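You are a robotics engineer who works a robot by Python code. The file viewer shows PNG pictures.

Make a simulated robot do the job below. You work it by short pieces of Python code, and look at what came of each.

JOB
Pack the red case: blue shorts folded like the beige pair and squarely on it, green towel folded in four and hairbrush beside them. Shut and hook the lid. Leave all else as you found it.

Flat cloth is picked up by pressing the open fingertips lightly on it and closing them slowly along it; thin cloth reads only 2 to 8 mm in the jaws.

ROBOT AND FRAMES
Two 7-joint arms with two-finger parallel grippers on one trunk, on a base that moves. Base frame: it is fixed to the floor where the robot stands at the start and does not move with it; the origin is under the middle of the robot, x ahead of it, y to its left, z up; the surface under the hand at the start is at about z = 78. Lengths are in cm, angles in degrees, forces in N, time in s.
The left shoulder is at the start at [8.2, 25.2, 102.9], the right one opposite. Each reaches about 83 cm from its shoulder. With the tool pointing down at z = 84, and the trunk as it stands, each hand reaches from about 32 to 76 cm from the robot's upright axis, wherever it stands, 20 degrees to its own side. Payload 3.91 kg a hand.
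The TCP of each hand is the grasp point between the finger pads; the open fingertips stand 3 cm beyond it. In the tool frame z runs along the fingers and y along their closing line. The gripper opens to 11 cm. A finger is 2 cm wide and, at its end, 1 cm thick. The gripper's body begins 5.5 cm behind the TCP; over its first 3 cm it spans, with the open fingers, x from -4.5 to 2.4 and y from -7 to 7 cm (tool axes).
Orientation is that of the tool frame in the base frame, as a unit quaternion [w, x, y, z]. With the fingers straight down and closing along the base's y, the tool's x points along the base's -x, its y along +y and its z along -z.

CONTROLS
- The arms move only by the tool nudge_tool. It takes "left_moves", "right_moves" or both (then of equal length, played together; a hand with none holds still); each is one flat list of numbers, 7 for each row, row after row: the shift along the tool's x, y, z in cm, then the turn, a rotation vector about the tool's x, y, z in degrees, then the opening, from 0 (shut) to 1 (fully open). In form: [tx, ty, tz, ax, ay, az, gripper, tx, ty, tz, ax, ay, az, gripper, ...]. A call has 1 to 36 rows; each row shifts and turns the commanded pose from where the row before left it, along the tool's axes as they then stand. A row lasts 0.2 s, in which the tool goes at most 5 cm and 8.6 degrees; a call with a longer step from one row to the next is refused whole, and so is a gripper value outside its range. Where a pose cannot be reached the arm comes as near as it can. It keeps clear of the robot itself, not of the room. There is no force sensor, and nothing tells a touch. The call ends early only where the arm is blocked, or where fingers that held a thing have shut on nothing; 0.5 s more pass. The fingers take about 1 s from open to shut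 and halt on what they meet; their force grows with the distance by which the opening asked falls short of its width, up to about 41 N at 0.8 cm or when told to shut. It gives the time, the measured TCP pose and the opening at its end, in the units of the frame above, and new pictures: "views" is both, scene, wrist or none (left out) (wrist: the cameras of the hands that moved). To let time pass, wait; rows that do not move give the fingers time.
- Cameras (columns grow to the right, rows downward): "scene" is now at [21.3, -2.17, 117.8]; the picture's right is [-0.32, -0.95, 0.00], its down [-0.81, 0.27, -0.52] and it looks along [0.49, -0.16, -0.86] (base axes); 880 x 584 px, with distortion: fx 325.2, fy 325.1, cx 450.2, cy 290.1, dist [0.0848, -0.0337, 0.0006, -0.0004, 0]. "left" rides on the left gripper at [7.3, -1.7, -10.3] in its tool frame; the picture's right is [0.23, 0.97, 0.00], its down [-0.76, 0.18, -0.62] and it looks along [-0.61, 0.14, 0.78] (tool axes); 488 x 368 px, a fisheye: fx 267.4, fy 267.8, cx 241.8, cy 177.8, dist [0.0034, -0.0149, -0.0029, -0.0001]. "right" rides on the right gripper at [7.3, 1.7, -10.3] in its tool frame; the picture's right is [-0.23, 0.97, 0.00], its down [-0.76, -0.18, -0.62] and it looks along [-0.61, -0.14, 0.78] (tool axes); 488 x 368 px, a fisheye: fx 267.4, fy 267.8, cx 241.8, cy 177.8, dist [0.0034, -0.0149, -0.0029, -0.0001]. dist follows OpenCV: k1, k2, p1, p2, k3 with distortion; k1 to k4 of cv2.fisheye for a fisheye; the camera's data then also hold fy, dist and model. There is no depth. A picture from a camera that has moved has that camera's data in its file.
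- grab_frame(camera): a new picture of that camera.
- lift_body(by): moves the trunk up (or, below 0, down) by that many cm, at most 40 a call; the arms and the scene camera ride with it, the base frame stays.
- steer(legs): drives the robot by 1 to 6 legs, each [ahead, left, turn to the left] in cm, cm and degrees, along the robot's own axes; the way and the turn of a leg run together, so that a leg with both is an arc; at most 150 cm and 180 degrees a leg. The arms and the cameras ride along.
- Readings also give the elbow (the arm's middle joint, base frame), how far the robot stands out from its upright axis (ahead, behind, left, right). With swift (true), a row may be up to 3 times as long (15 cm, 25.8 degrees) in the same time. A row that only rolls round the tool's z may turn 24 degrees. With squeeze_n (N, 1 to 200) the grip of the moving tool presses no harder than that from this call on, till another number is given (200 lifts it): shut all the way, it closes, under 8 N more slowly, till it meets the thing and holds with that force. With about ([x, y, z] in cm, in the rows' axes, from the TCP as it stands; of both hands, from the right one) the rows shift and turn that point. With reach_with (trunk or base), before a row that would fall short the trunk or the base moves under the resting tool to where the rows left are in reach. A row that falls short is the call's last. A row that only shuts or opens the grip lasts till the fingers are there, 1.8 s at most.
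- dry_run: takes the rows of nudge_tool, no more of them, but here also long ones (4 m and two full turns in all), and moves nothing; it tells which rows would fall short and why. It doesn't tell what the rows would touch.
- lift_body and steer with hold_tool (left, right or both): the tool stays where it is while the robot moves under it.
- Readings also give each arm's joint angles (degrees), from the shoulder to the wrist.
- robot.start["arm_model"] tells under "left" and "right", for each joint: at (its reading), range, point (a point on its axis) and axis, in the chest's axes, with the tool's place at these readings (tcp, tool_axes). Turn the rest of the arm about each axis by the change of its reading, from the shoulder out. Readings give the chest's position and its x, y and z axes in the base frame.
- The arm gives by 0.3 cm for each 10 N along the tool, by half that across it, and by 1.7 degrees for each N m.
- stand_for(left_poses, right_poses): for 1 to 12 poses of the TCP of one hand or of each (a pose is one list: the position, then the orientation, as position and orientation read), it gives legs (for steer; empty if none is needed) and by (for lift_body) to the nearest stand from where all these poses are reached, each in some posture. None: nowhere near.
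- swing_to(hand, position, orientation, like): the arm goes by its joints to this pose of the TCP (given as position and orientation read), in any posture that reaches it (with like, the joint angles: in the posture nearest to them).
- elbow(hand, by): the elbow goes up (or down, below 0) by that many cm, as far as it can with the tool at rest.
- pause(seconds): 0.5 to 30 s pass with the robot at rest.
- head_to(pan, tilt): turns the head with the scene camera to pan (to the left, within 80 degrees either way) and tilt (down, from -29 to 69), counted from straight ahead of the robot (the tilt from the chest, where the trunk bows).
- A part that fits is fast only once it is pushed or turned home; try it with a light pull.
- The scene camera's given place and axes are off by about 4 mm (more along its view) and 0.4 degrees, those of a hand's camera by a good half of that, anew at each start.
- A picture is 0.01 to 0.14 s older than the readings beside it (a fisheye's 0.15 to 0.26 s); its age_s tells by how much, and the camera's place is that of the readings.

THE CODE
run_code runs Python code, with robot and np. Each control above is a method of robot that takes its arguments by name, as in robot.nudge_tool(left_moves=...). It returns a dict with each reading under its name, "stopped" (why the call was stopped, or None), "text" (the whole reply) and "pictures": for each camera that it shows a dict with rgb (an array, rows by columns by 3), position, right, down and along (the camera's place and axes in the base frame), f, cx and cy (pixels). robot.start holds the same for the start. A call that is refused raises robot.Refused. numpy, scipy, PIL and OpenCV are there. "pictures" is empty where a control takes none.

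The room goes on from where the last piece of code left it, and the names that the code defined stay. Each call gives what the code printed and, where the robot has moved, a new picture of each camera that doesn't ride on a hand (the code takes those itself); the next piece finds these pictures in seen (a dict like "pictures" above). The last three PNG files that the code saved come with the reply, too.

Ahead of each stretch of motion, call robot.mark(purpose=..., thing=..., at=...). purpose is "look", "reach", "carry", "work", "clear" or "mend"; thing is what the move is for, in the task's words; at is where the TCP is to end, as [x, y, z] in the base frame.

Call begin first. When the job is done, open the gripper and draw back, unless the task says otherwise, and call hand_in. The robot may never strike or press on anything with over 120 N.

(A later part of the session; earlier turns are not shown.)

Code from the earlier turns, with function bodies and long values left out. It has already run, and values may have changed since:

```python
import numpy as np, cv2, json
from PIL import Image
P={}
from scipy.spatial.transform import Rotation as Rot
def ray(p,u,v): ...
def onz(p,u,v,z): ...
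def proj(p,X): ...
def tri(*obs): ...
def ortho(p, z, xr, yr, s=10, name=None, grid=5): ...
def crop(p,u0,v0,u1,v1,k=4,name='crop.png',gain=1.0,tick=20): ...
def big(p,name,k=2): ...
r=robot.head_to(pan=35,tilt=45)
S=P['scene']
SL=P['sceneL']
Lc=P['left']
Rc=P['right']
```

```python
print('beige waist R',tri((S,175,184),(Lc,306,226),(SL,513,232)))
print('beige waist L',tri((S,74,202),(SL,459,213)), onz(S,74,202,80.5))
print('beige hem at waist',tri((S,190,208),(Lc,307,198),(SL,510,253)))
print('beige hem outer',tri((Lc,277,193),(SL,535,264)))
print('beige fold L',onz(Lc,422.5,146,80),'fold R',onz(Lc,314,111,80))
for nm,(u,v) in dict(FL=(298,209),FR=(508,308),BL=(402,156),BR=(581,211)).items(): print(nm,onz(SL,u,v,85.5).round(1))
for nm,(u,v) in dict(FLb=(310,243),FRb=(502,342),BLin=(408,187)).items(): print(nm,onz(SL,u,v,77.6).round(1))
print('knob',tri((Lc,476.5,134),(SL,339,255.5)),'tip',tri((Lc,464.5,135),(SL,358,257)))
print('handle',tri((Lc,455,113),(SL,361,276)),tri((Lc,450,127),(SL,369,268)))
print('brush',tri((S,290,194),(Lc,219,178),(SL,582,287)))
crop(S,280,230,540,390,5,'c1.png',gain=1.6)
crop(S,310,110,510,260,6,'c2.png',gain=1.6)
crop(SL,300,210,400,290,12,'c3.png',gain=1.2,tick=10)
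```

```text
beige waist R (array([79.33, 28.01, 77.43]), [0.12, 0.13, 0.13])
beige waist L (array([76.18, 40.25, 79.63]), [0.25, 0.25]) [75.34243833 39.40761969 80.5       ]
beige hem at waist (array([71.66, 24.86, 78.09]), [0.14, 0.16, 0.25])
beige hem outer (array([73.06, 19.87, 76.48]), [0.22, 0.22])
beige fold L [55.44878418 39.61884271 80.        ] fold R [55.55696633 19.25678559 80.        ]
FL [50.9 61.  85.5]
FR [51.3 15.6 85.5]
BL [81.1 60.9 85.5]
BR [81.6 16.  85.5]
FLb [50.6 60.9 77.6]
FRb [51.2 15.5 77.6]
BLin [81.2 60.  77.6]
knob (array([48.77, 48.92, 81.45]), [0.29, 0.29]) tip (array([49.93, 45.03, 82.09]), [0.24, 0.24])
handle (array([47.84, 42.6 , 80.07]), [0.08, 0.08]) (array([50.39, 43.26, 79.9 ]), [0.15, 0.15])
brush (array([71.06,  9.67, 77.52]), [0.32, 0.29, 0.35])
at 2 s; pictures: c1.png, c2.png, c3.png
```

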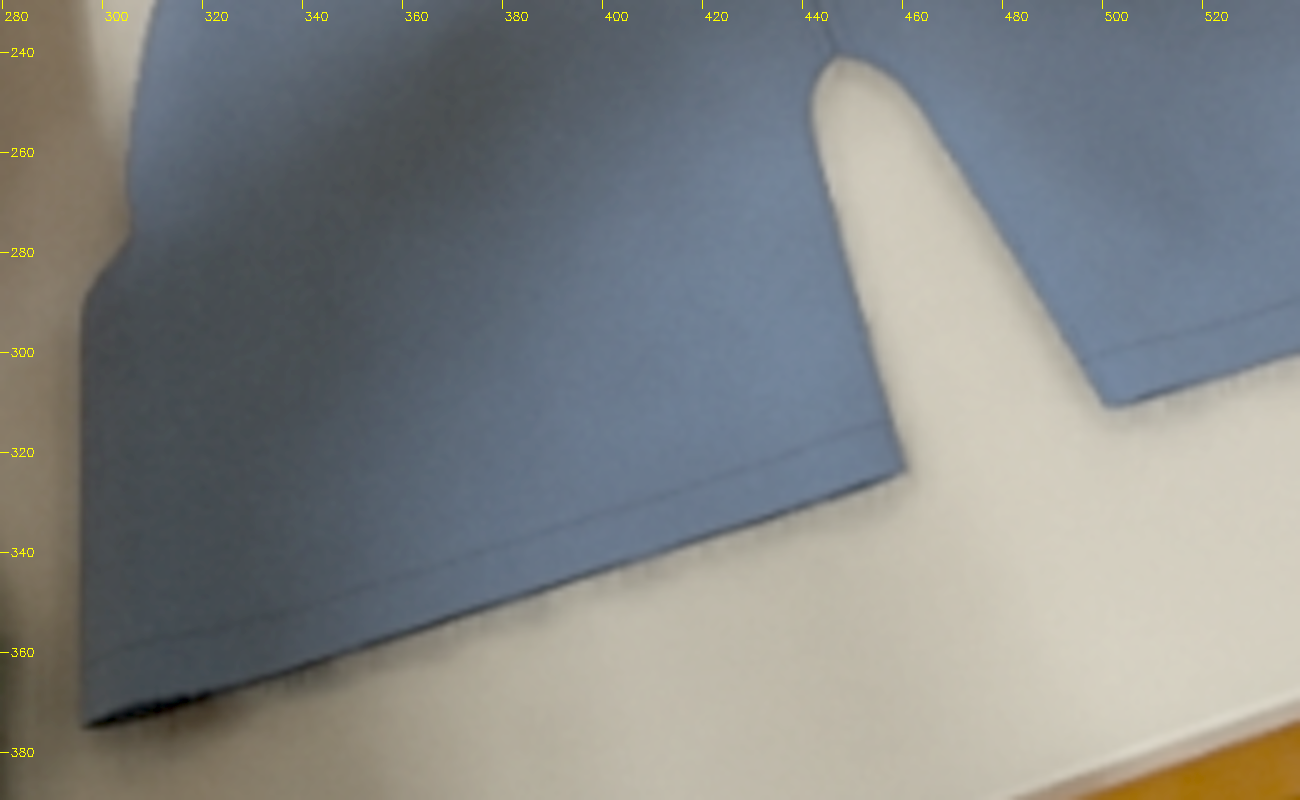

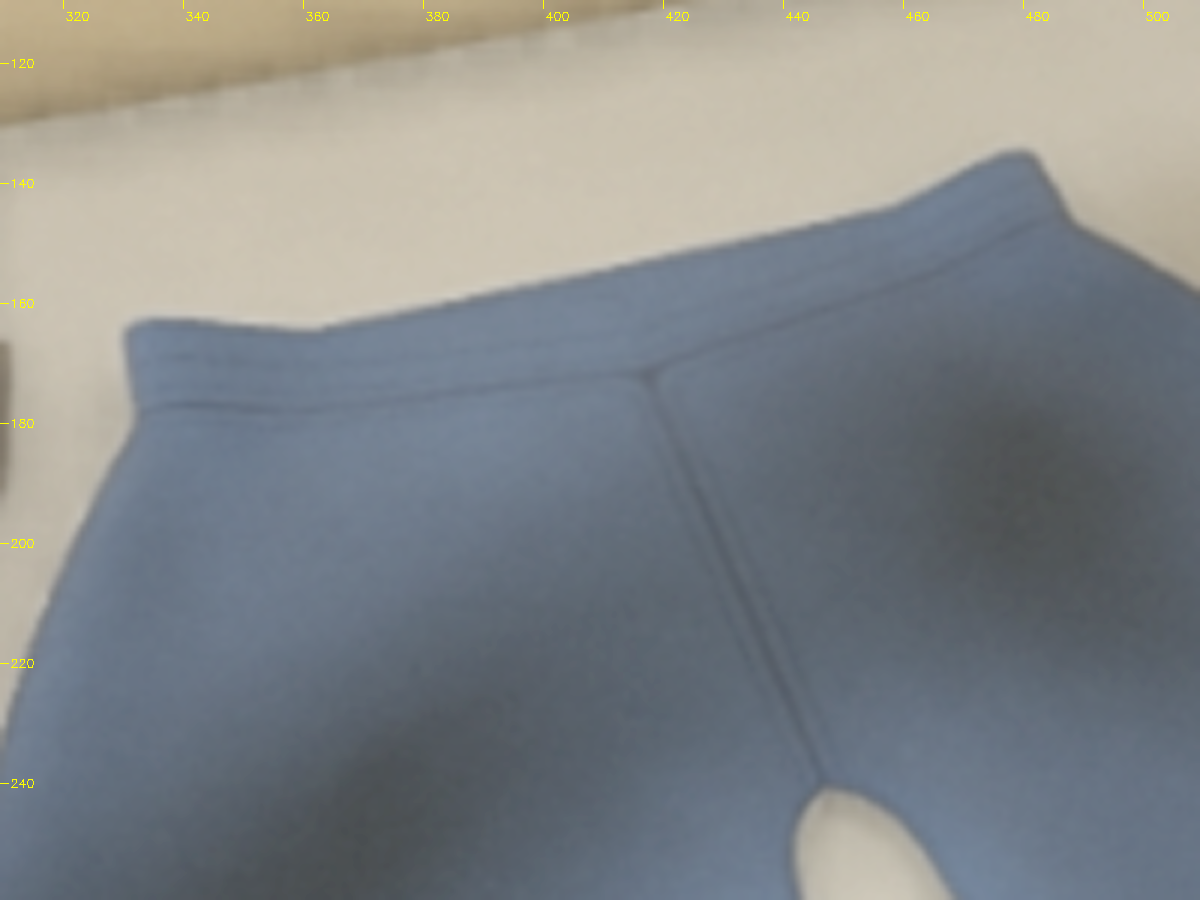

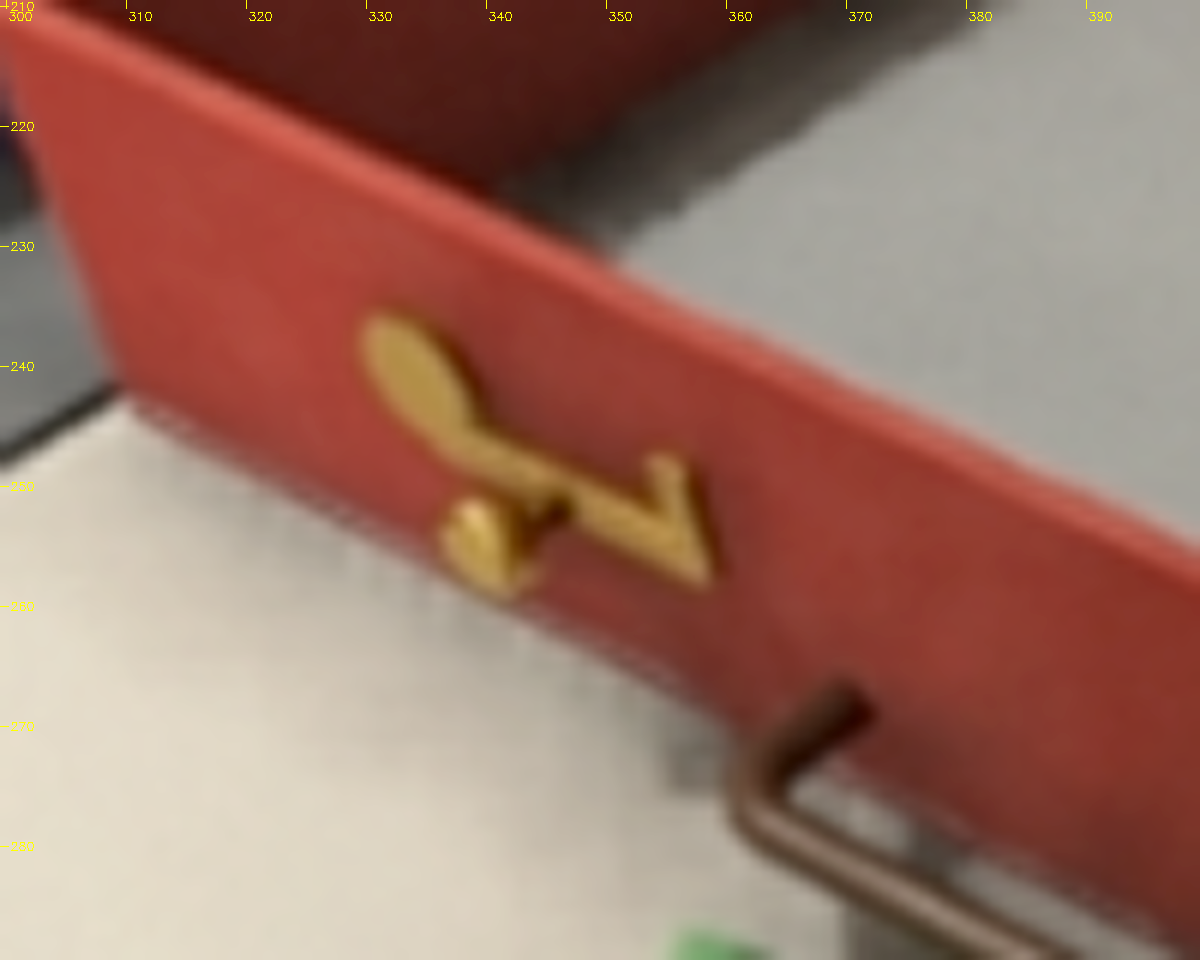

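```python
import time
def q2R(q): return Rot.from_quat([q[1],q[2],q[3],q[0]]).as_matrix()
def R2q(R):
    q=Rot.from_matrix(R).as_quat(); return [float(q[3]),float(q[0]),float(q[1]),float(q[2])]
R0=np.array([[-1.,0,0],[0,1,0],[0,0,-1]])
def Rz(a): return Rot.from_euler('z',a,degrees=True).as_matrix()
def Ry(a): return Rot.from_euler('y',a,degrees=True).as_matrix()
def Rx(a): return Rot.from_euler('x',a,degrees=True).as_matrix()
def ori(yaw=0,fwd=0,left=0):
    # yaw about vertical, then lean: fingers point ahead by fwd, and to the left by left
    return Rx(left)@Ry(-fwd)@Rz(yaw)@R0
def state():
    return robot.grab_frame(camera='scene')
st=state(); print([k for k in st.keys()])
def pose(p,R): return [float(x) for x in p]+R2q(R)
for nm,L,R_ in [('L near R far',[pose((42,10,81),ori()),pose((42,-34,81),ori())],[pose((72,0,81),ori()),pose((72,-25,81),ori())]),
               ('L far R near',[pose((72,0,81),ori()),pose((72,-25,81),ori())],[pose((42,10,81),ori()),pose((42,-34,81),ori())]),
               ('tilt L near R far',[pose((42,10,81),ori()),pose((42,-34,81),ori())],[pose((72,0,81),ori(0,25)),pose((72,-25,81),ori(0,25))]),
               ('tilt L far R near',[pose((72,0,81),ori(0,25)),pose((72,-25,81),ori(0,25))],[pose((42,10,81),ori()),pose((42,-34,81),ori())])]:
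    try:
        r=robot.stand_for(left_poses=L,right_poses=R_); print(nm,r['text'])
    except Exception as e: print(nm,e)
r=robot.dry_run(right_moves=[-33.5,28,11,0,0,0,1]); print(r)
```

```text
['stopped', 'text', 'taken', 'pictures']
L near R far legs: [[30.0, -45.0, 0.0], [0.0, 0.0, 60.0]]
by: 10.0
L far R near legs: None
by: None
tilt L near R far legs: [[30.0, -45.0, 0.0], [0.0, 0.0, 60.0]]
by: 10.0
tilt L far R near legs: None
by: None
{'stopped': None, 'text': 'right hand would fall short: row 1 (row 1: the arm is stretched; short by 4.7 cm and 0.0 degrees; no clear posture reaches the last pose from here; it does with the base 10.0 cm ahead and 0.0 to the left; with reach_with the robot looks for a place from which the rows are in reach)', 'right hand would fall short': 'row 1 (row 1: the arm is stretched; short by 4.7 cm and 0.0 degrees; no clear posture reaches the last pose from here; it does with the base 10.0 cm ahead and 0.0 to the left; with reach_with the robot looks for a place from which the rows are in reach)', 'pictures': {}}
at 2 s; pictures: scene
```

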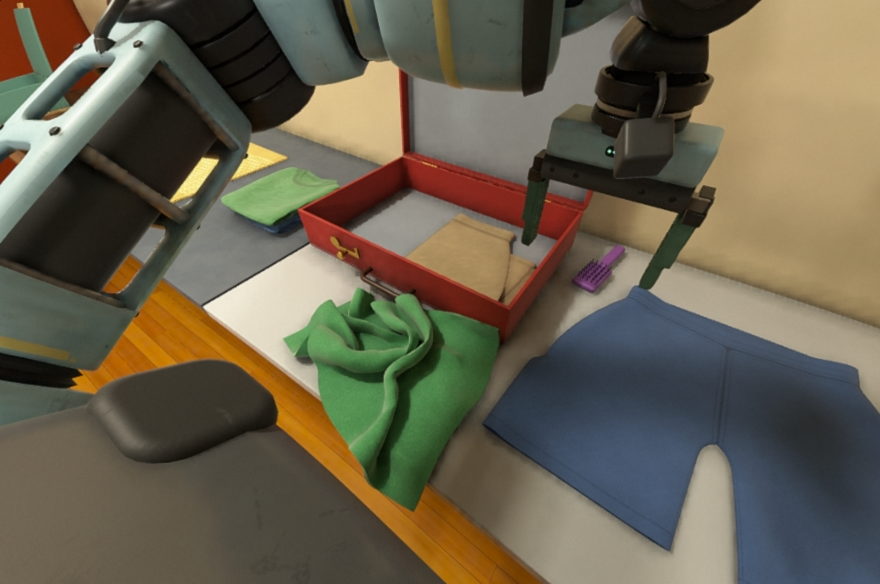

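```python
from scipy.spatial.transform import Slerp
LAST=r if False else None
ST=dict(robot.start)
def upd(r):
    global ST
    for k,v in r.items():
        if k not in('pictures',): ST[k]=v
    return r
def cur(h): return np.array(ST[h+'_position'],float), q2R(ST[h+'_orientation'])
def rows_from(p0,R0_,wps):
    out=[];p=np.array(p0,float);R=R0_
    for (q,Rq,g) in wps:
        q=np.array(q,float)
        out+=list(R.T@(q-p))+list(Rot.from_matrix(R.T@Rq).as_rotvec(degrees=True))+[g]
        p=q;R=Rq
    return [float(x) for x in out]
def to_cur(base,wps):
    # poses as the robot would meet them from stand `base`, moved to the present stand
    bx,by,bh=base; cx,cy,ch=ST['robot x, y, heading']
    M=Rz(ch-bh)
    return [(M@(np.array(p,float)-[bx,by,0])+[cx,cy,0],M@R,g) for p,R,g in wps]
def dry(L=None,R=None,base=None):
    kw={}
    for h,w in(('left',L),('right',R)):
        if w is None: continue
        if base is not None: w=to_cur(base,w)
        kw[h+'_moves']=rows_from(*cur(h),w)
    try: return robot.dry_run(**kw)['text']
    except robot.Refused as e: return 'REFUSED '+str(e)
def foldpath(x,y0,yc,fwd,lean,n=6,hk=0.75,yaw=0):
    w=[];rad=y0-yc
    for t in np.linspace(0,1,n+1):
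        a=np.pi*t
        w.append(((x,yc+rad*np.cos(a),81+hk*abs(rad)*np.sin(a)),ori(yaw,fwd,lean*t),0))
    return w
for base in [(0,-12,0),(5,-12,0),(5,-20,0),(5,-25,15),(5,-30,25),(5,-38,35),(8,-30,20)]:
  for fwd in (25,):
    for lean in (0,30):
        L=foldpath(42,10,-12.3,0,lean);R=foldpath(72,0.5,-12.3,fwd,lean)
        L=[(np.array(L[0][0])+[0,0,10],L[0][1],0)]+L;R=[(np.array(R[0][0])+[0,0,10],R[0][1],0)]+R
        print(base,fwd,lean,dry(L,R,base)[:420]);print()
```

```text
(0, -12, 0) 25 0 left hand would fall short: row 7, 8 (row 7: the arm would meet the robot's body; short by 6.8 cm and 0.0 degrees; no clear posture reaches the last pose from here; it does with the base -7.1 cm ahead and -7.1 to the left; it does with the tool turned by [-30.0, 0.0, 0.0] degrees about the base axes; with reach_with the robot looks for a place from which the rows are in reach)
right hand would fall short: row 1, 2, 3

(0, -12, 0) 25 30 left hand would fall short: row 6, 7, 8 (row 6: the arm would meet the robot's body; short by 3.4 cm and 2.0 degrees; no clear posture reaches the last pose from here; it does with the base 0.0 cm ahead and -20.0 to the left; with reach_with the robot looks for a place from which the rows are in reach)
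right hand would fall short: row 1, 2, 3, 4 (row 1: the arm would meet the robot's body; short by 6.5 cm and 3.0 deg

(5, -12, 0) 25 0 left hand would fall short: row 7, 8 (row 7: the arm would meet the robot's body; short by 6.8 cm and 0.0 degrees; no clear posture reaches the last pose from here; it does with the base -7.1 cm ahead and -7.1 to the left; it does with the tool turned by [-30.0, 0.0, 0.0] degrees about the base axes; with reach_with the robot looks for a place from which the rows are in reach)
right hand would fall short: row 1, 2, 3

(5, -12, 0) 25 30 left hand would fall short: row 6, 7, 8 (row 6: the arm would meet the robot's body; short by 3.1 cm and 1.0 degrees; no clear posture reaches the last pose from here; it does with the base 0.0 cm ahead and -20.0 to the left; with reach_with the robot looks for a place from which the rows are in reach)
right hand would fall short: row 1, 2, 3 (row 1: the arm would meet the robot's body; short by 3.1 cm and 2.0 degree

(5, -20, 0) 25 0 right hand would fall short: row 1, 2, 3, 4, 5 (row 1: the arm would meet the robot's body; short by 10.5 cm and 4.0 degrees; another posture of the arm reaches the last pose; with reach_with the robot looks for a place from which the rows are in reach)

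(5, -20, 0) 25 30 left hand would fall short: row 7, 8 (row 7: the arm would meet the robot's body; short by 4.4 cm and 2.0 degrees; no clear posture reaches the last pose from here; it does with the base 0.0 cm ahead and -10.0 to the left; it does with the tool turned by [-30.0, 0.0, 0.0] degrees about the base axes; with reach_with the robot looks for a place from which the rows are in reach)
right hand would fall short: row 1, 2, 3

(5, -25, 15) 25 0 left hand would fall short: row 7, 8 (row 7: the arm would meet the robot's body; short by 1.1 cm and 0.0 degrees; the last pose is in reach with the trunk moved by 10.0 cm; with reach_with the robot looks for a place from which the rows are in reach)
right hand would fall short: row 1, 2, 3 (row 1: the arm would meet the robot's body; short by 3.5 cm and 2.0 degrees; another posture of the arm reaches the last pose;

(5, -25, 15) 25 30 left hand would fall short: row 7, 8 (row 7: the arm would meet the robot's body; short by 10.2 cm and 5.0 degrees; no clear posture reaches the last pose from here; it does with the base 0.0 cm ahead and -10.0 to the left and the trunk moved by 15.0; with reach_with the robot looks for a place from which the rows are in reach)
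right hand would fall short: row 1, 2, 3 (row 1: the arm would meet the robot's body; shor

(5, -30, 25) 25 0 left hand would fall short: row 7, 8 (row 7: the arm would meet the robot's body; short by 4.5 cm and 0.0 degrees; no clear posture reaches the last pose from here; it does with the base -7.1 cm ahead and -7.1 to the left; it does with the tool turned by [-14.0, 6.0, 0.0] degrees about the base axes; with reach_with the robot looks for a place from which the rows are in reach)
right hand would fall short: row 1, 2 (r

(5, -30, 25) 25 30 left hand would fall short: row 6, 7, 8 (row 6: the arm would meet the robot's body; short by 1.3 cm and 1.0 degrees; no clear posture reaches the last pose from here; it does with the base -14.1 cm ahead and -14.1 to the left; with reach_with the robot looks for a place from which the rows are in reach)
right hand would fall short: row 1, 2 (row 1: the arm is stretched; short by 1.0 cm and 1.0 degrees; another postu

(5, -38, 35) 25 0 left hand would fall short: row 7, 8 (row 7: the arm would meet the robot's body; short by 1.0 cm and 0.0 degrees; the last pose is in reach with the trunk moved by 5.0 cm; with reach_with the robot looks for a place from which the rows are in reach)
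right hand would fall short: row 1, 2, 3 (row 1: the arm is stretched; short by 2.3 cm and 2.0 degrees; another posture of the arm reaches the last pose; with reach_with

(5, -38, 35) 25 30 left hand would fall short: row 6, 7, 8 (row 6: the arm would meet the robot's body; short by 0.4 cm and 0.0 degrees; no clear posture reaches the last pose from here; it does with the base 0.0 cm ahead and -10.0 to the left and the trunk moved by 15.0; with reach_with the robot looks for a place from which the rows are in reach)
right hand would fall short: row 1, 2, 3 (row 1: the arm is stretched; short by 2.3 cm a

(8, -30, 20) 25 0 right hand would fall short: row 1, 2, 3 (row 1: the arm would meet the robot's body; short by 3.1 cm and 2.0 degrees; another posture of the arm reaches the last pose; with reach_with the robot looks for a place from which the rows are in reach)

(8, -30, 20) 25 30 left hand would fall short: row 7, 8 (row 7: the arm would meet the robot's body; short by 7.9 cm and 4.0 degrees; no clear posture reaches the last pose from here; it does with the base -7.1 cm ahead and -7.1 to the left and the trunk moved by 15.0; it does with the tool turned by [-28.0, 10.0, 0.0] degrees about the base axes; with reach_with the robot looks for a place from which the rows are in reach)
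right hand
at 2 s; pictures: scene
```

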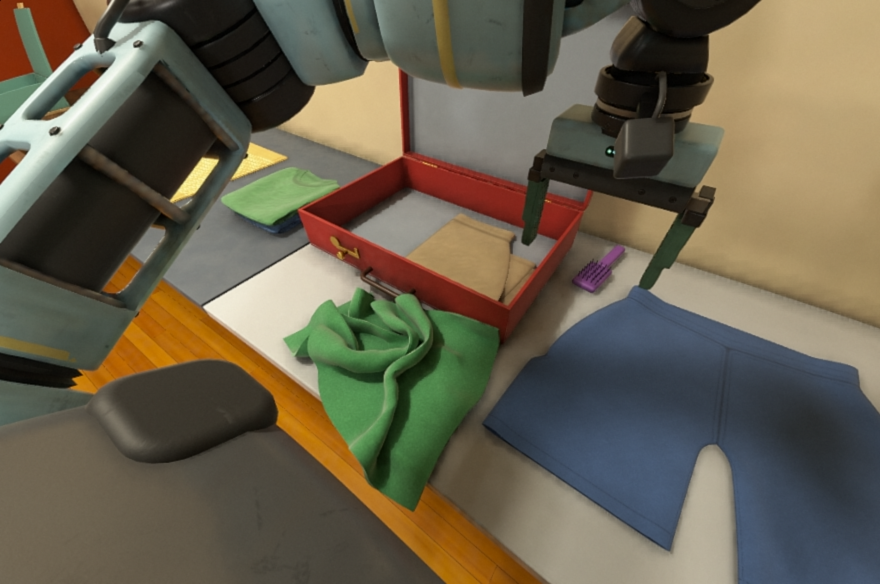

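```python
print(dry([((51,35,101),ori(),1),((51,40,101),ori(),1)],[((38,-28,92),ori(),1),((51,8.5,101),ori(),1)]))
print(dry(None,[((38,-28,92),ori(),1),((51,8.5,101),ori(),1)]))
print(dry([((51,35,101),ori(),1),((51,-25,101),ori(),1)],[((38,-28,92),ori(),1),((51,-25,101),ori(),1)]))
AM=robot.start['arm_model']
def chest():
    return np.array(ST['chest position'],float), np.array(ST['chest axes'],float).T
def rod(a,t):
    K=np.array([[0,-a[2],a[1]],[a[2],0,-a[0]],[-a[1],a[0],0]]);return np.eye(3)+np.sin(t)*K+(1-np.cos(t))*K@K
def fk(h,q,ch=None):
    m=AM[h];R=np.eye(3);t=np.zeros(3);pts=[];axs=[]
    for i in range(7):
        a=np.array(m['axis'][i]);a=a/np.linalg.norm(a);p=np.array(m['point'][i])
        pts.append(R@p+t);axs.append(R@a)
        Ri=rod(a,np.radians(q[i]-m['at'][i]));t=R@(p-Ri@p)+t;R=R@Ri
    c,C=ch if ch is not None else chest()
    tcp=C@(R@np.array(m['tcp'])+t)+c;Rt=C@R@np.array(m['tool_axes']).T
    return tcp,Rt,np.array(pts)@C.T+c,np.array(axs)@C.T
for h in('left','right'):
    t,R,pts,_=fk(h,ST[h+'_joint angles']);print(t.round(2),R.round(3),pts.round(1))
```

```text
every row is in reach
right hand would fall short: row 2 (row 2: the arm would meet the other arm; short by 8.4 cm and 0.0 degrees; the last pose is in reach with the trunk moved by 15.0 cm; with reach_with the robot looks for a place from which the rows are in reach)
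left hand would fall short: row 2 (row 2: the arm would meet the robot's body; short by 14.0 cm and 0.0 degrees; no clear posture reaches the last pose from here; it does with the base 0.0 cm ahead and -20.0 to the left; with reach_with the robot looks for a place from which the rows are in reach)
[ 51.43   8.45 101.23] [[-1.    -0.002 -0.004]
 [-0.002  1.    -0.   ]
 [ 0.004 -0.    -1.   ]] [[  8.3  18.2 102.9]
 [  8.3  25.2 102.9]
 [ 16.7  29.1 106.6]
 [ 37.4  35.5 115.6]
 [ 43.6  27.6 117.8]
 [ 51.5   8.5 120.2]
 [ 51.5   8.5 114.7]]
[ 38.47 -28.25  91.94] [[-1.     0.011  0.004]
 [ 0.011  1.     0.   ]
 [-0.004  0.    -1.   ]] [[  8.3 -18.2 102.9]
 [  8.3 -25.2 102.9]
 [ 12.  -34.4 103.6]
 [ 23.4 -54.8 106. ]
 [ 30.  -47.2 108.1]
 [ 38.4 -28.3 110.9]
 [ 38.4 -28.3 105.4]]
at 2 s; pictures: scene
```

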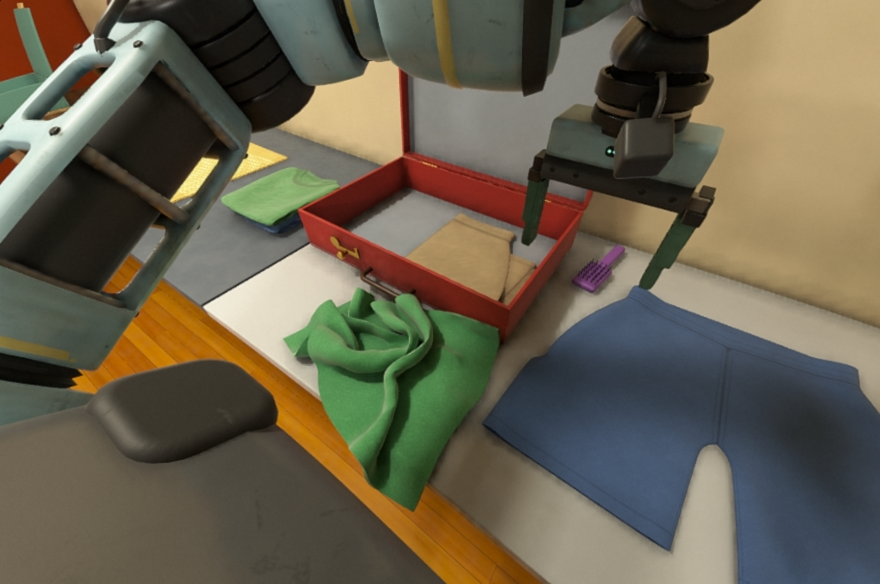

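```python
import re
def short(txt):
    if 'every row' in txt: return []
    return [(m.group(1),[int(x) for x in m.group(2).split(',')]) for m in re.finditer(r'(left|right) hand would fall short: row ([\d, ]+) \(',txt)]
t0=time.time()
ys=list(range(40,-41,-5))
for z in (81,97):
  for fwd,lean in((0,0),(25,0),(0,30),(0,-25)):
    print('z',z,'fwd',fwd,'lean',lean)
    for x in (35,42,50,58,64,68,72,76):
        w=[((50,40,100),ori(),0),((x,40,z),ori(0,fwd,lean),0)]+[((x,y,z),ori(0,fwd,lean),0) for y in ys]
        tx=dry(w,[((38,-45,92),ori(),0)]*len(w))
        sh=dict(short(tx)).get('left',[])
        print('  x',x,''.join('.' if i+3 in sh else '#' for i in range(len(ys))), [ys[i] for i in range(len(ys)) if i+3 not in sh][-1:] )
print(time.time()-t0)
```

```text
z 81 fwd 0 lean 0
  x 35 ############..... [-15]
  x 42 ############..... [-15]
  x 50 ###########...... [-10]
  x 58 ###########...... [-10]
  x 64 ##########....... [-5]
  x 68 ########......... [5]
  x 72 ..###............ [20]
  x 76 ................. []
z 81 fwd 25 lean 0
  x 35 ................. []
  x 42 ############..... [-15]
  x 50 ############..... [-15]
  x 58 ############..... [-15]
  x 64 ###########...... [-10]
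  x 68 ##########....... [-5]
  x 72 ##########....... [-5]
  x 76 ########......... [5]
z 81 fwd 0 lean 30
  x 35 ##########....... [-5]
  x 42 ##########....... [-5]
  x 50 ##########....... [-5]
  x 58 #########........ [0]
  x 64 ########......... [5]
  x 68 ######........... [15]
  x 72 ###.............. [30]
  x 76 ................. []
z 81 fwd 0 lean -25
  x 35 #############.... [-20]
  x 42 #############.... [-20]
  x 50 #############.... [-20]
  x 58 ############..... [-15]
  x 64 ###########...... [-10]
  x 68 ##########....... [-5]
  x 72 ...####.......... [10]
  x 76 ................. []
z 97 fwd 0 lean 0
  x 35 ###########...... [-10]
  x 42 ###########...... [-10]
  x 50 ###########...... [-10]
  x 58 ##########....... [-5]
  x 64 #########........ [0]
  x 68 #######.......... [10]
  x 72 ................. []
  x 76 ................. []
z 97 fwd 25 lean 0
  x 35 #................ [40]
  x 42 ###########...... [-10]
  x 50 ###########...... [-10]
  x 58 ###########...... [-10]
  x 64 ##########....... [-5]
  x 68 ##########....... [-5]
  x 72 #########........ [0]
  x 76 ########......... [5]
z 97 fwd 0 lean 30
  x 35 .#########....... [-5]
  x 42 #########........ [0]
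  x 50 #########........ [0]
  x 58 ########......... [5]
  x 64 #######.......... [10]
  x 68 ######........... [15]
  x 72 ................. []
  x 76 ................. []
z 97 fwd 0 lean -25
  x 35 #############.... [-20]
  x 42 #############.... [-20]
  x 50 #############.... [-20]
  x 58 ############..... [-15]
  x 64 ###########...... [-10]
  x 68 .########........ [0]
  x 72 ................. []
  x 76 ................. []
31.200891256332397
at 2 s; pictures: scene
```

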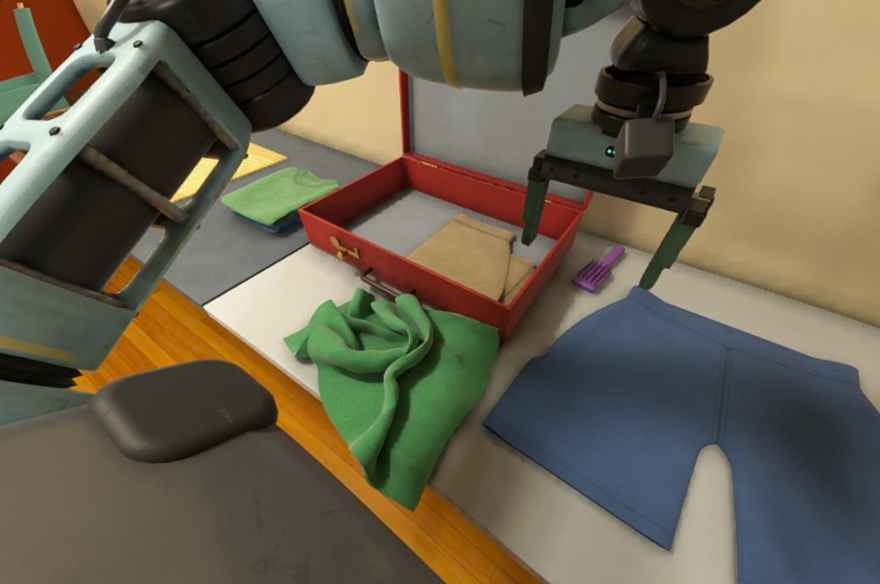

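```python
from scipy.interpolate import PchipInterpolator, CubicSpline
CMD={h:None for h in('left','right')}
GRIP={'left':1.0,'right':1.0}
def start_of(h,use_cmd=False):
    return CMD[h] if (use_cmd and CMD[h] is not None) else cur(h)
def sample(h,keys,n,use_cmd=False,ease=True):
    # keys: (row, pos, R, grip); None keeps the former value
    p0,Rs=start_of(h,use_cmd)
    T=[0];Ps=[np.array(p0,float)];Rr=[Rs];G=[GRIP[h]]
    for t,p,R,g in keys:
        T.append(t);Ps.append(Ps[-1] if p is None else np.array(p,float));Rr.append(Rr[-1] if R is None else R);G.append(G[-1] if g is None else g)
    if T[-1]<n: T.append(n);Ps.append(Ps[-1]);Rr.append(Rr[-1]);G.append(G[-1])
    T=np.array(T,float);Ps=np.array(Ps);ts=np.arange(1,n+1)
    if ease:
        f=PchipInterpolator(np.r_[-1,T,T[-1]+1],np.vstack([Ps[0],Ps,Ps[-1]]));pp=f(ts)
    else: pp=np.stack([np.interp(ts,T,Ps[:,i]) for i in range(3)],1)
    rr=Slerp(T,Rot.from_matrix(np.array(Rr)))(ts).as_matrix()
    gg=np.interp(ts,T,G)
    return (p0,Rs),[(pp[i],rr[i],float(np.clip(gg[i],0,1))) for i in range(n)]
def brief(r):
    s=f"t {r.get('t')} stopped {r.get('stopped')} base {r.get('robot x, y, heading')} chest {r.get('chest position')}\n"
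    for h in('left','right'):
        if h+'_position' not in r: continue
        e=''
        if CMD[h] is not None:
            e=f" err {(np.array(r[h+'_position'])-CMD[h][0]).round(2)} rot {Rot.from_matrix(q2R(r[h+'_orientation'])@CMD[h][1].T).as_rotvec(degrees=True).round(1)}"
        s+=f"{h} {r[h+'_position']} gap {r[h+'_finger_gap']}{e} q {r[h+'_joint angles']} elbow {r[h+'_elbow']}\n"
    known=('t','left_','right_','trunk travel','robot x','stands','chest','head pan')
    s+='\n'.join(l for l in r['text'].split('\n') if not l.startswith(known))
    return s
def go(L=None,R=None,use_cmd=False,ease=True,test=False,views=None,**kw):
    n=int(max(k[-1][0] for k in(L,R) if k))
    args={};W={}
    for h,k in(('left',L),('right',R)):
        if not k: continue
        s,w=sample(h,k,n,use_cmd,ease);W[h]=w
        rows=rows_from(*s,w);a=np.array(rows).reshape(-1,7)
        ms,mr=np.linalg.norm(a[:,:3],axis=1).max(),np.linalg.norm(a[:,3:6],axis=1).max()
        if test or ms>5 or mr>8.6: print(h,'max step',ms.round(2),mr.round(2))
        args[h+'_moves']=rows
    d=robot.dry_run(**args)['text']
    if test: print(d); return W
    if 'every row' not in d and not kw.pop('force',False): raise RuntimeError(d)
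    kw.pop('force',None)
    if views: args['views']=views
    r=upd(robot.nudge_tool(**args,**kw))
    for h,w in W.items(): CMD[h]=(w[-1][0],w[-1][1]);GRIP[h]=w[-1][2]
    print(brief(r)); return r
def steer(legs,**kw):
    r=upd(robot.steer(legs=legs,**kw))
    for h in CMD: CMD[h]=None
    print(brief(r)); return r
def head(pan,tilt):
    r=upd(robot.head_to(pan=pan,tilt=tilt)); return r['pictures']['scene']
def shot(c): return robot.grab_frame(camera=c)['pictures'][c]
def tips(h,pose=None,gap=None):
    p,R=pose if pose is not None else cur(h); g=(ST[h+'_finger_gap'] if gap is None else gap)/2
    return [np.array([p+R@np.array([x,s*y,3]) for x,y in((-1,g),(1,g),(1,g+1),(-1,g+1))]) for s in(1,-1)]
def draw(p,polys,k=2,name='d.png',box=None,gain=1.0,col=(255,255,0)):
    u0,v0,u1,v1=box if box else (0,0,p['rgb'].shape[1],p['rgb'].shape[0])
    im=crop(p,u0,v0,u1,v1,k,None,gain,tick=20 if box else 0)
    for poly in polys:
        poly=np.array(poly,float)
        if len(poly)>1:
            pts=np.vstack([np.linspace(poly[i],poly[(i+1)%len(poly)],8) for i in range(len(poly))])
        else: pts=poly
        uv=((proj(p,pts)-[u0,v0]+.5)*k).round().astype(np.int32)
        if len(poly)>1: cv2.polylines(im,[uv],True,col,1,cv2.LINE_AA)
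        else: cv2.circle(im,tuple(int(x) for x in uv[0]),3,col,1)
    if name: Image.fromarray(im).save(name)
    return im
a=draw(S,tips('left'),5,None,(100,120,340,220),1.5);b=draw(S,tips('right'),5,None,(520,190,760,290),1.5)
c=draw(SL,tips('left'),5,None,(480,200,720,310),1.5)
Image.fromarray(np.vstack([a,b,c])).save('d1.png')
Image.fromarray(np.vstack([draw(Lc,tips('left'),4,None,(90,80,400,190),1.5),draw(Rc,tips('right'),4,None,(90,80,400,190),1.5)])).save('d2.png')
ortho(S,78,(34,80),(-40,18),20,'o1.png')
for fwd in (10,15,20):
  print(fwd,dry([((41,10,92),ori(),0),((41,10,81),ori(),0),((41,4,95),ori(),0)],[((72.5,0.5,90),ori(0,fwd),0),((72.5,0.5,81),ori(0,fwd),0),((72.5,-1.5,88),ori(0,fwd),0)],(5,0,0)))
  print(fwd,dry([((41,-18,95),ori(),0),((41,-28,92),ori(),0),((41,-33,82),ori(),0)],[((72.5,-23,88),ori(0,fwd),0),((72.5,-24,82),ori(0,fwd),0),((72.5,-24,82),ori(0,fwd),0)],(5,-24,0)))
```

```text
10 every row is in reach
10 every row is in reach
15 every row is in reach
15 every row is in reach
20 every row is in reach
20 every row is in reach
at 2 s; pictures: scene, d1.png, d2.png, o1.png
```

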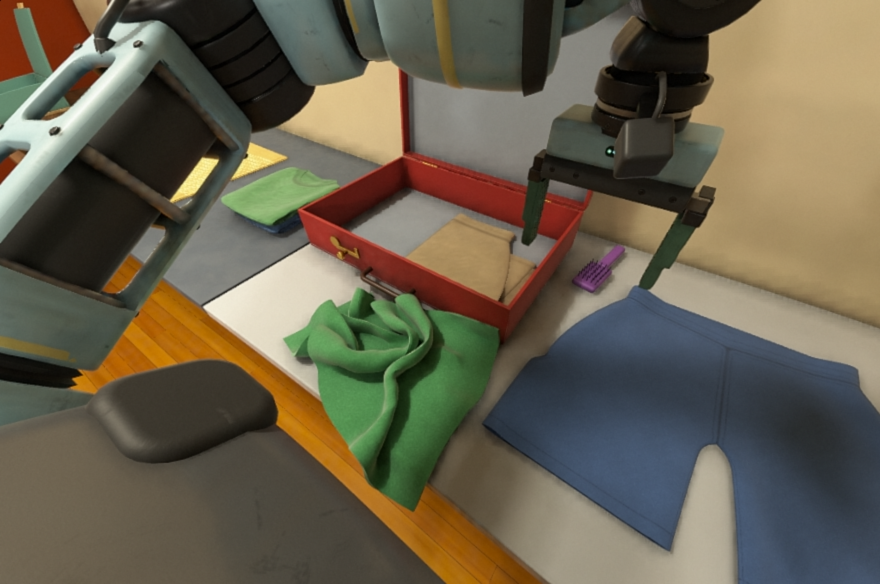

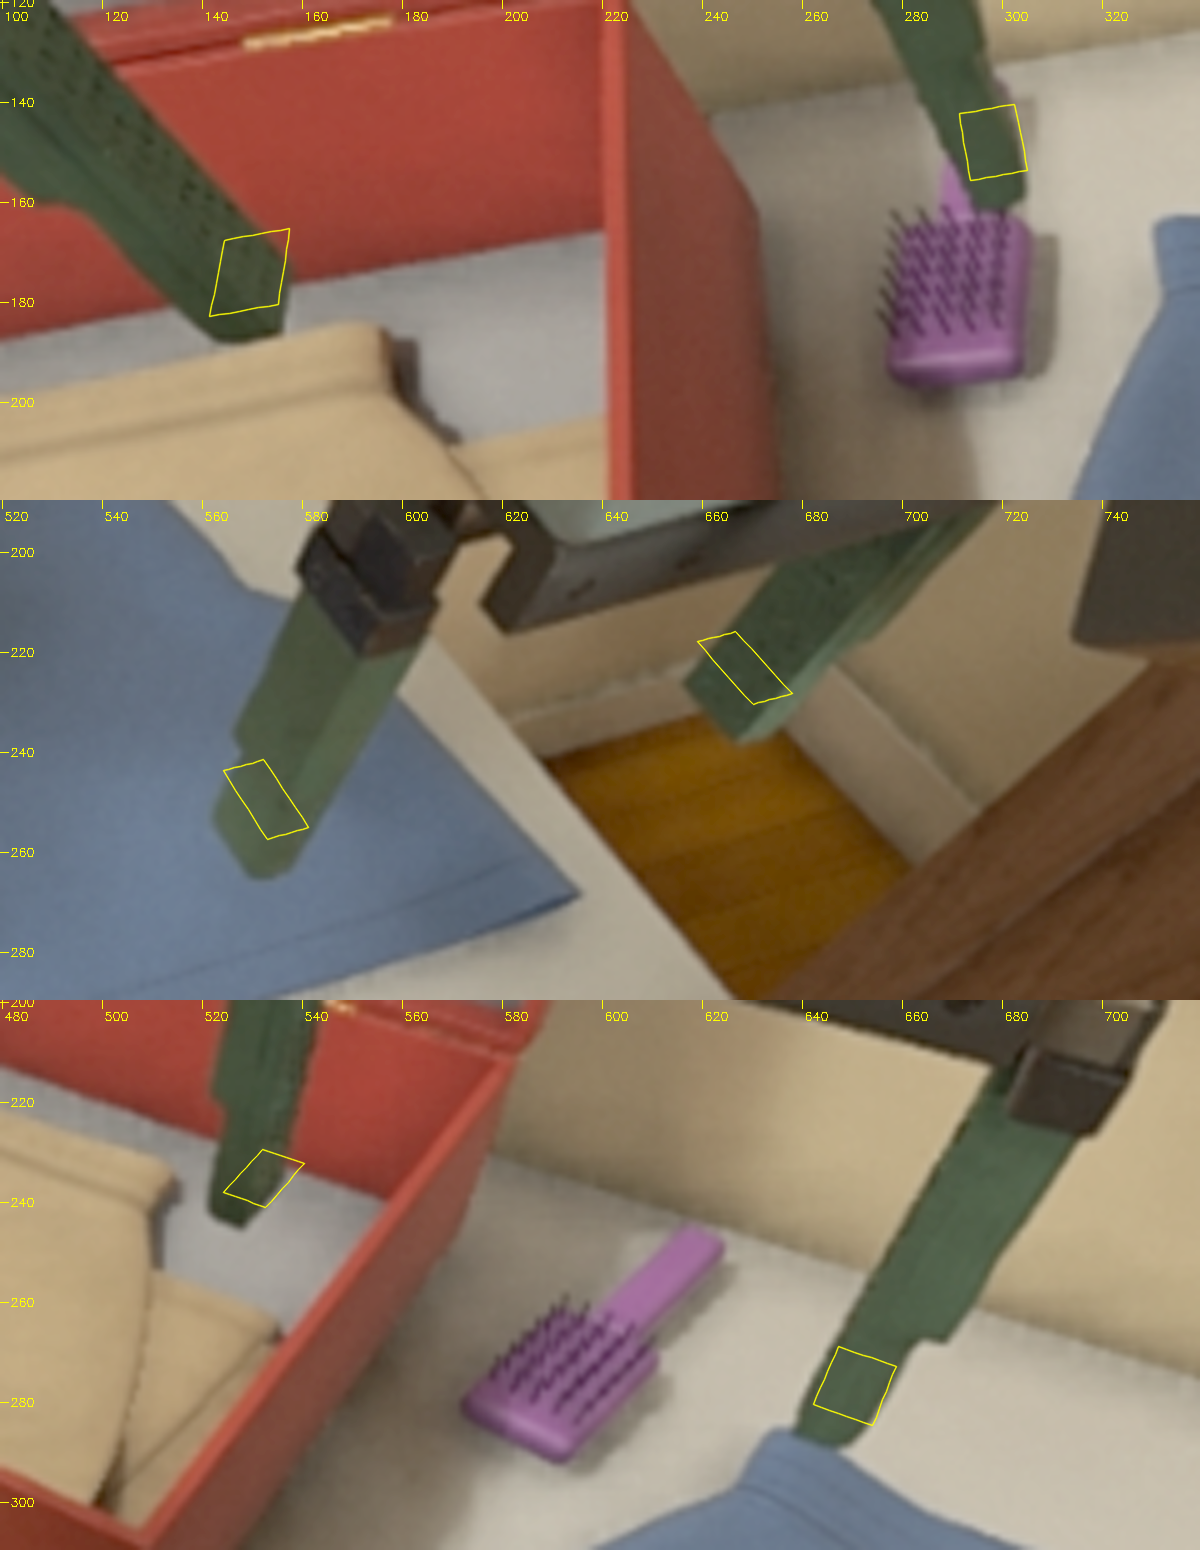

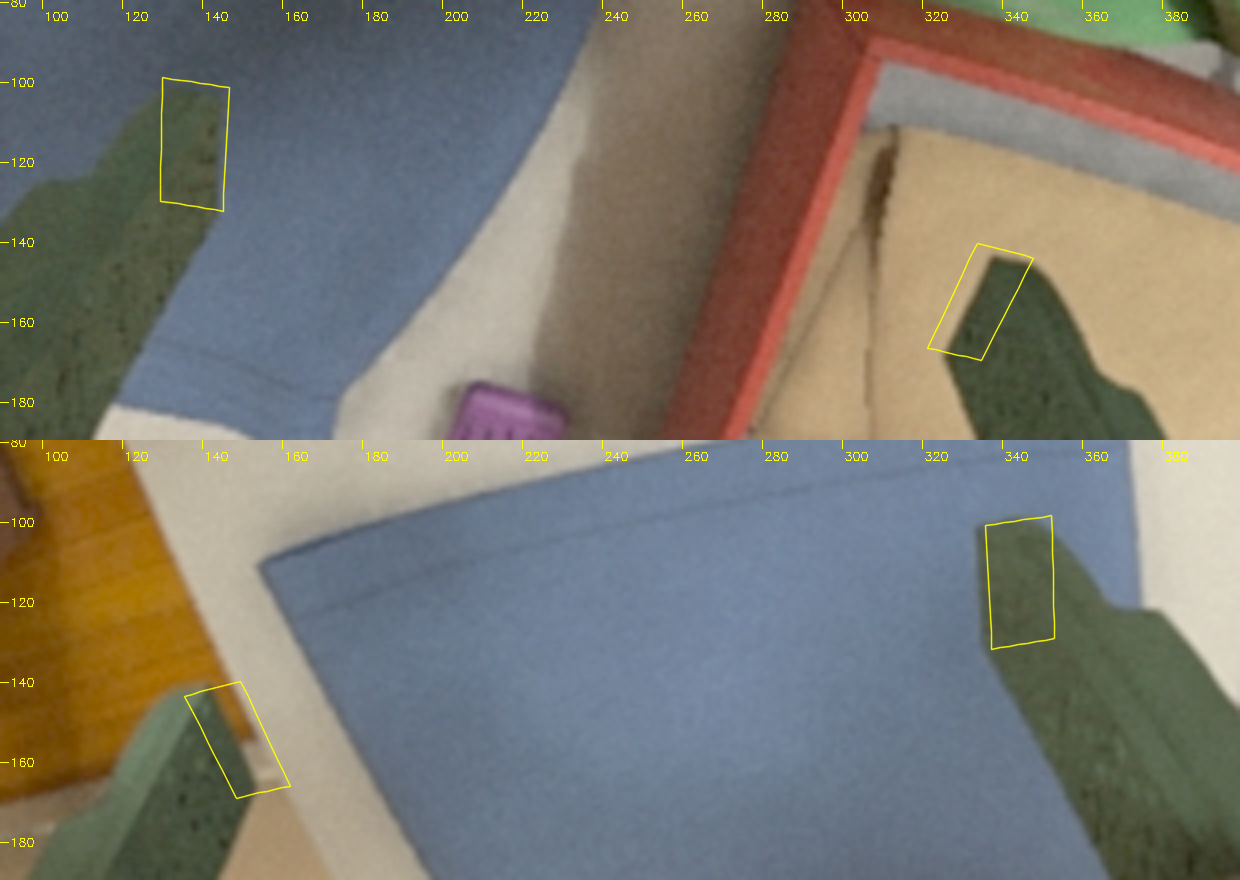

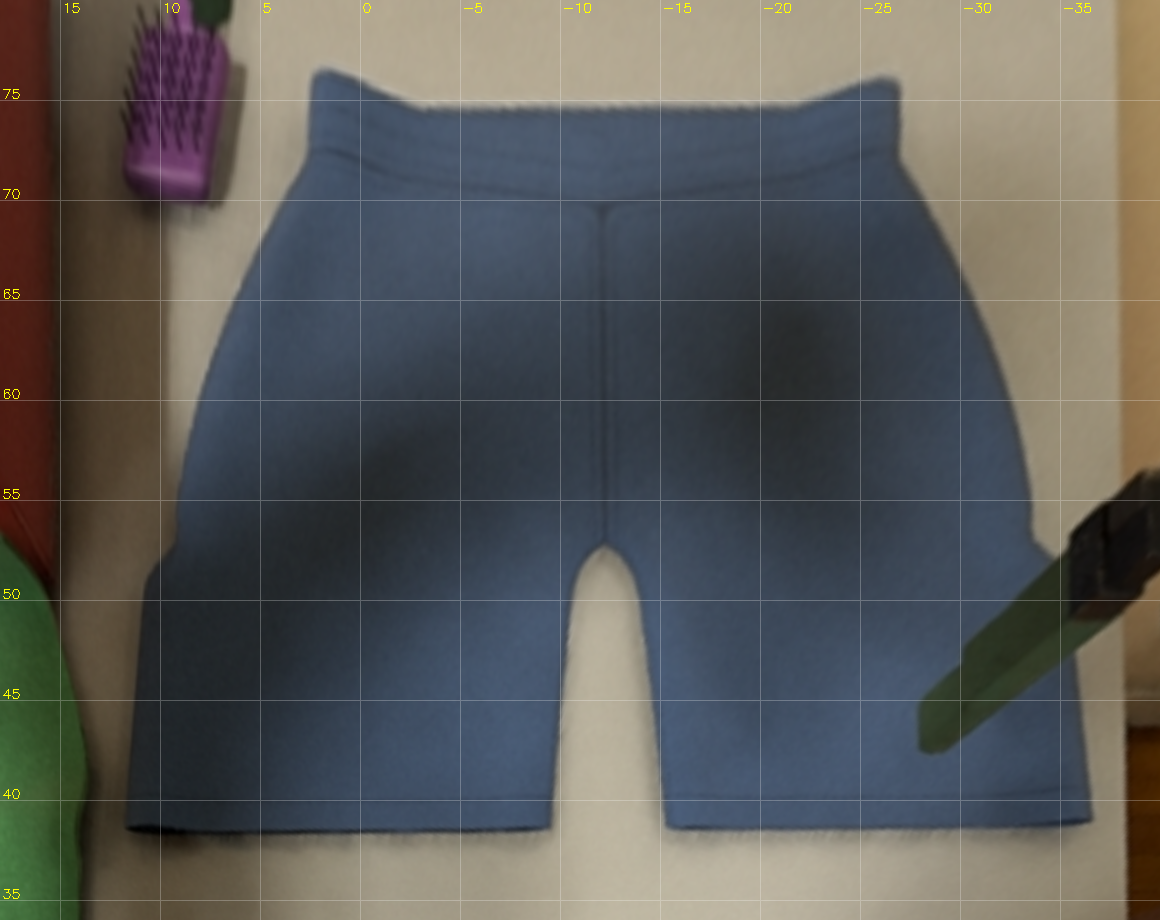

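```python
def ik(h,q,p,R,ch=None,it=40):
    q=np.array(q,float);rg=np.array(AM[h]['range'])
    for _ in range(it):
        t,Rt,pts,ax=fk(h,q,ch)
        e=np.r_[p-t,20*Rot.from_matrix(R@Rt.T).as_rotvec()]
        if np.linalg.norm(e)<.05: break
        J=np.vstack([np.cross(ax,t-pts).T,20*ax.T])
        dq=J.T@np.linalg.solve(J@J.T+4*np.eye(6),e)
        q=np.clip(q+np.degrees(dq),rg[:,0],rg[:,1])
    return q,np.linalg.norm(e)
def spheres(h,q,ch=None):
    t,R,pts,_=fk(h,q,ch);Sx=[]
    for a in np.linspace(0,1,7): Sx.append((*(pts[3]*(1-a)+pts[5]*a),5.5))
    for a in np.linspace(.4,1,4): Sx.append((*(pts[1]*(1-a)+pts[3]*a),6))
    for loc,rad in(((0,0,-13),4.5),((-1,-4,-7.5),3.5),((-1,4,-7.5),3.5),((-1,0,-7.5),3.5),((7.5,1.7*(1 if h=='right' else -1),-11.5),2.8),((0,0,-2),2),((0,0,1.5),1.6)):
        Sx.append((*(t+R@np.array(loc)),rad))
    return np.array(Sx)
def clearance(W,ch=None,q0=None):
    q={h:np.array(ST[h+'_joint angles']) for h in('left','right')} if q0 is None else dict(q0)
    n=max(len(w) for w in W.values());out=[]
    for i in range(n):
        for h,w in W.items(): q[h],e=ik(h,q[h],w[i][0],w[i][1],ch)
        A=spheres('left',q['left'],ch);B=spheres('right',q['right'],ch)
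        out.append((np.linalg.norm(A[:,None,:3]-B[None,:,:3],axis=2)-A[:,None,3]-B[None,:,3]).min())
    return np.round(out,1),q
robot.mark(purpose='reach',thing='blue shorts',at=[41,10,85])
r=steer([[5,0,0]])
P['s1']=r['pictures']['scene']
s=head(-5,58);P['s1b']=s
Lk=[(7,(44,11,91),None,None),(13,(41,10,85),ori(),0.33)]
Rk=[(6,(60,-19,92),None,None),(13,(72.3,0.5,85),ori(0,12),0.33)]
Lk=[(7,(44,11,91),ori(),0.6),(13,(41,10,85),ori(),0.33)]
Rk=[(6,(60,-19,92),ori(0,6),0.7),(13,(72.3,0.5,85),ori(0,12),0.33)]
W=go(Lk,Rk,test=True);print(clearance(W))
```

```text
t 3.1 stopped None base [5.06, 0.18, 0.1] chest [11.3, 0.02, 103.99]
left [56.17, 8.47, 101.27] gap 10.98 q [148.0, 23.1, -92.7, 90.0, 112.2, -96.7, 67.8] elbow [42.11, 35.49, 115.61]
right [43.16, -28.25, 91.94] gap 10.98 q [135.1, 67.5, -85.4, 132.5, 102.9, -97.8, 66.7] elbow [28.21, -54.8, 105.98]

left max step 3.11 0.04
right max step 4.6 0.97
every row is in reach
(array([25. , 22.8, 20.4, 18.8, 18.4, 18.5, 17.3, 15.6, 14.3, 13.8, 14.1,
       14.6, 14.7]), {'left': array([ 138.38597322,   32.02009204, -101.86707189,  131.50216699,
         96.3420478 ,  -78.93071907,   97.6036161 ]), 'right': array([125.80915201,  -1.98302413, -92.04897611,  47.86324858,
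        83.35875565, -81.77889732,  50.50903485])})
at 5 s; pictures: scene
```

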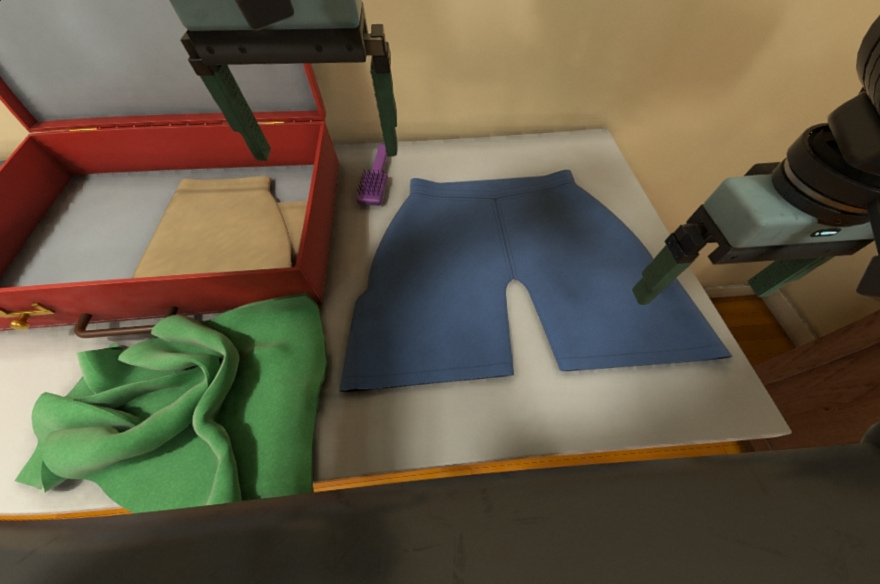

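```python
r=go(Lk,Rk,views='both')
P['g1']=r['pictures']
def down_tips(h,z):
    T=tips(h); return [t-[0,0,t[:,2].min()-z] for t in T]
ims=[draw(r['pictures'][h],tips(h)+down_tips(h,78),2.0 and 2,None,None,1.3) for h in('left','right')]
Image.fromarray(np.vstack(ims)).save('w.png')
a=ortho(r['pictures']['left'],78,(32,52),(-2,20),30,None,grid=2);b=ortho(r['pictures']['right'],78,(62,82),(-10,12),30,None,grid=2)
Image.fromarray(np.hstack([a,b])).save('o.png')
```

```text
t 7.6 stopped None base [5.09, 0.18, 0.1] chest [11.39, -0.02, 103.95]
left [41.07, 9.99, 84.98] gap 3.61 err [ 0.07 -0.01 -0.02] rot [0.1 0.2 0.1] q [137.7, 32.1, -101.2, 131.2, 96.3, -79.6, 97.5] elbow [42.1, 40.41, 109.2]
right [72.29, 0.54, 84.98] gap 3.61 err [-0.01  0.04 -0.02] rot [-0.1  0.3 -0.1] q [125.4, -2.5, -91.0, 46.8, 82.6, -82.6, 50.0] elbow [46.1, -20.7, 103.49]
left joints allow a turn about the tool's z of: [270.0, -70.0]
right joints allow a turn about the tool's z of: [120.0, -220.0]
at 8 s; pictures: scene, w.png, o.png
```

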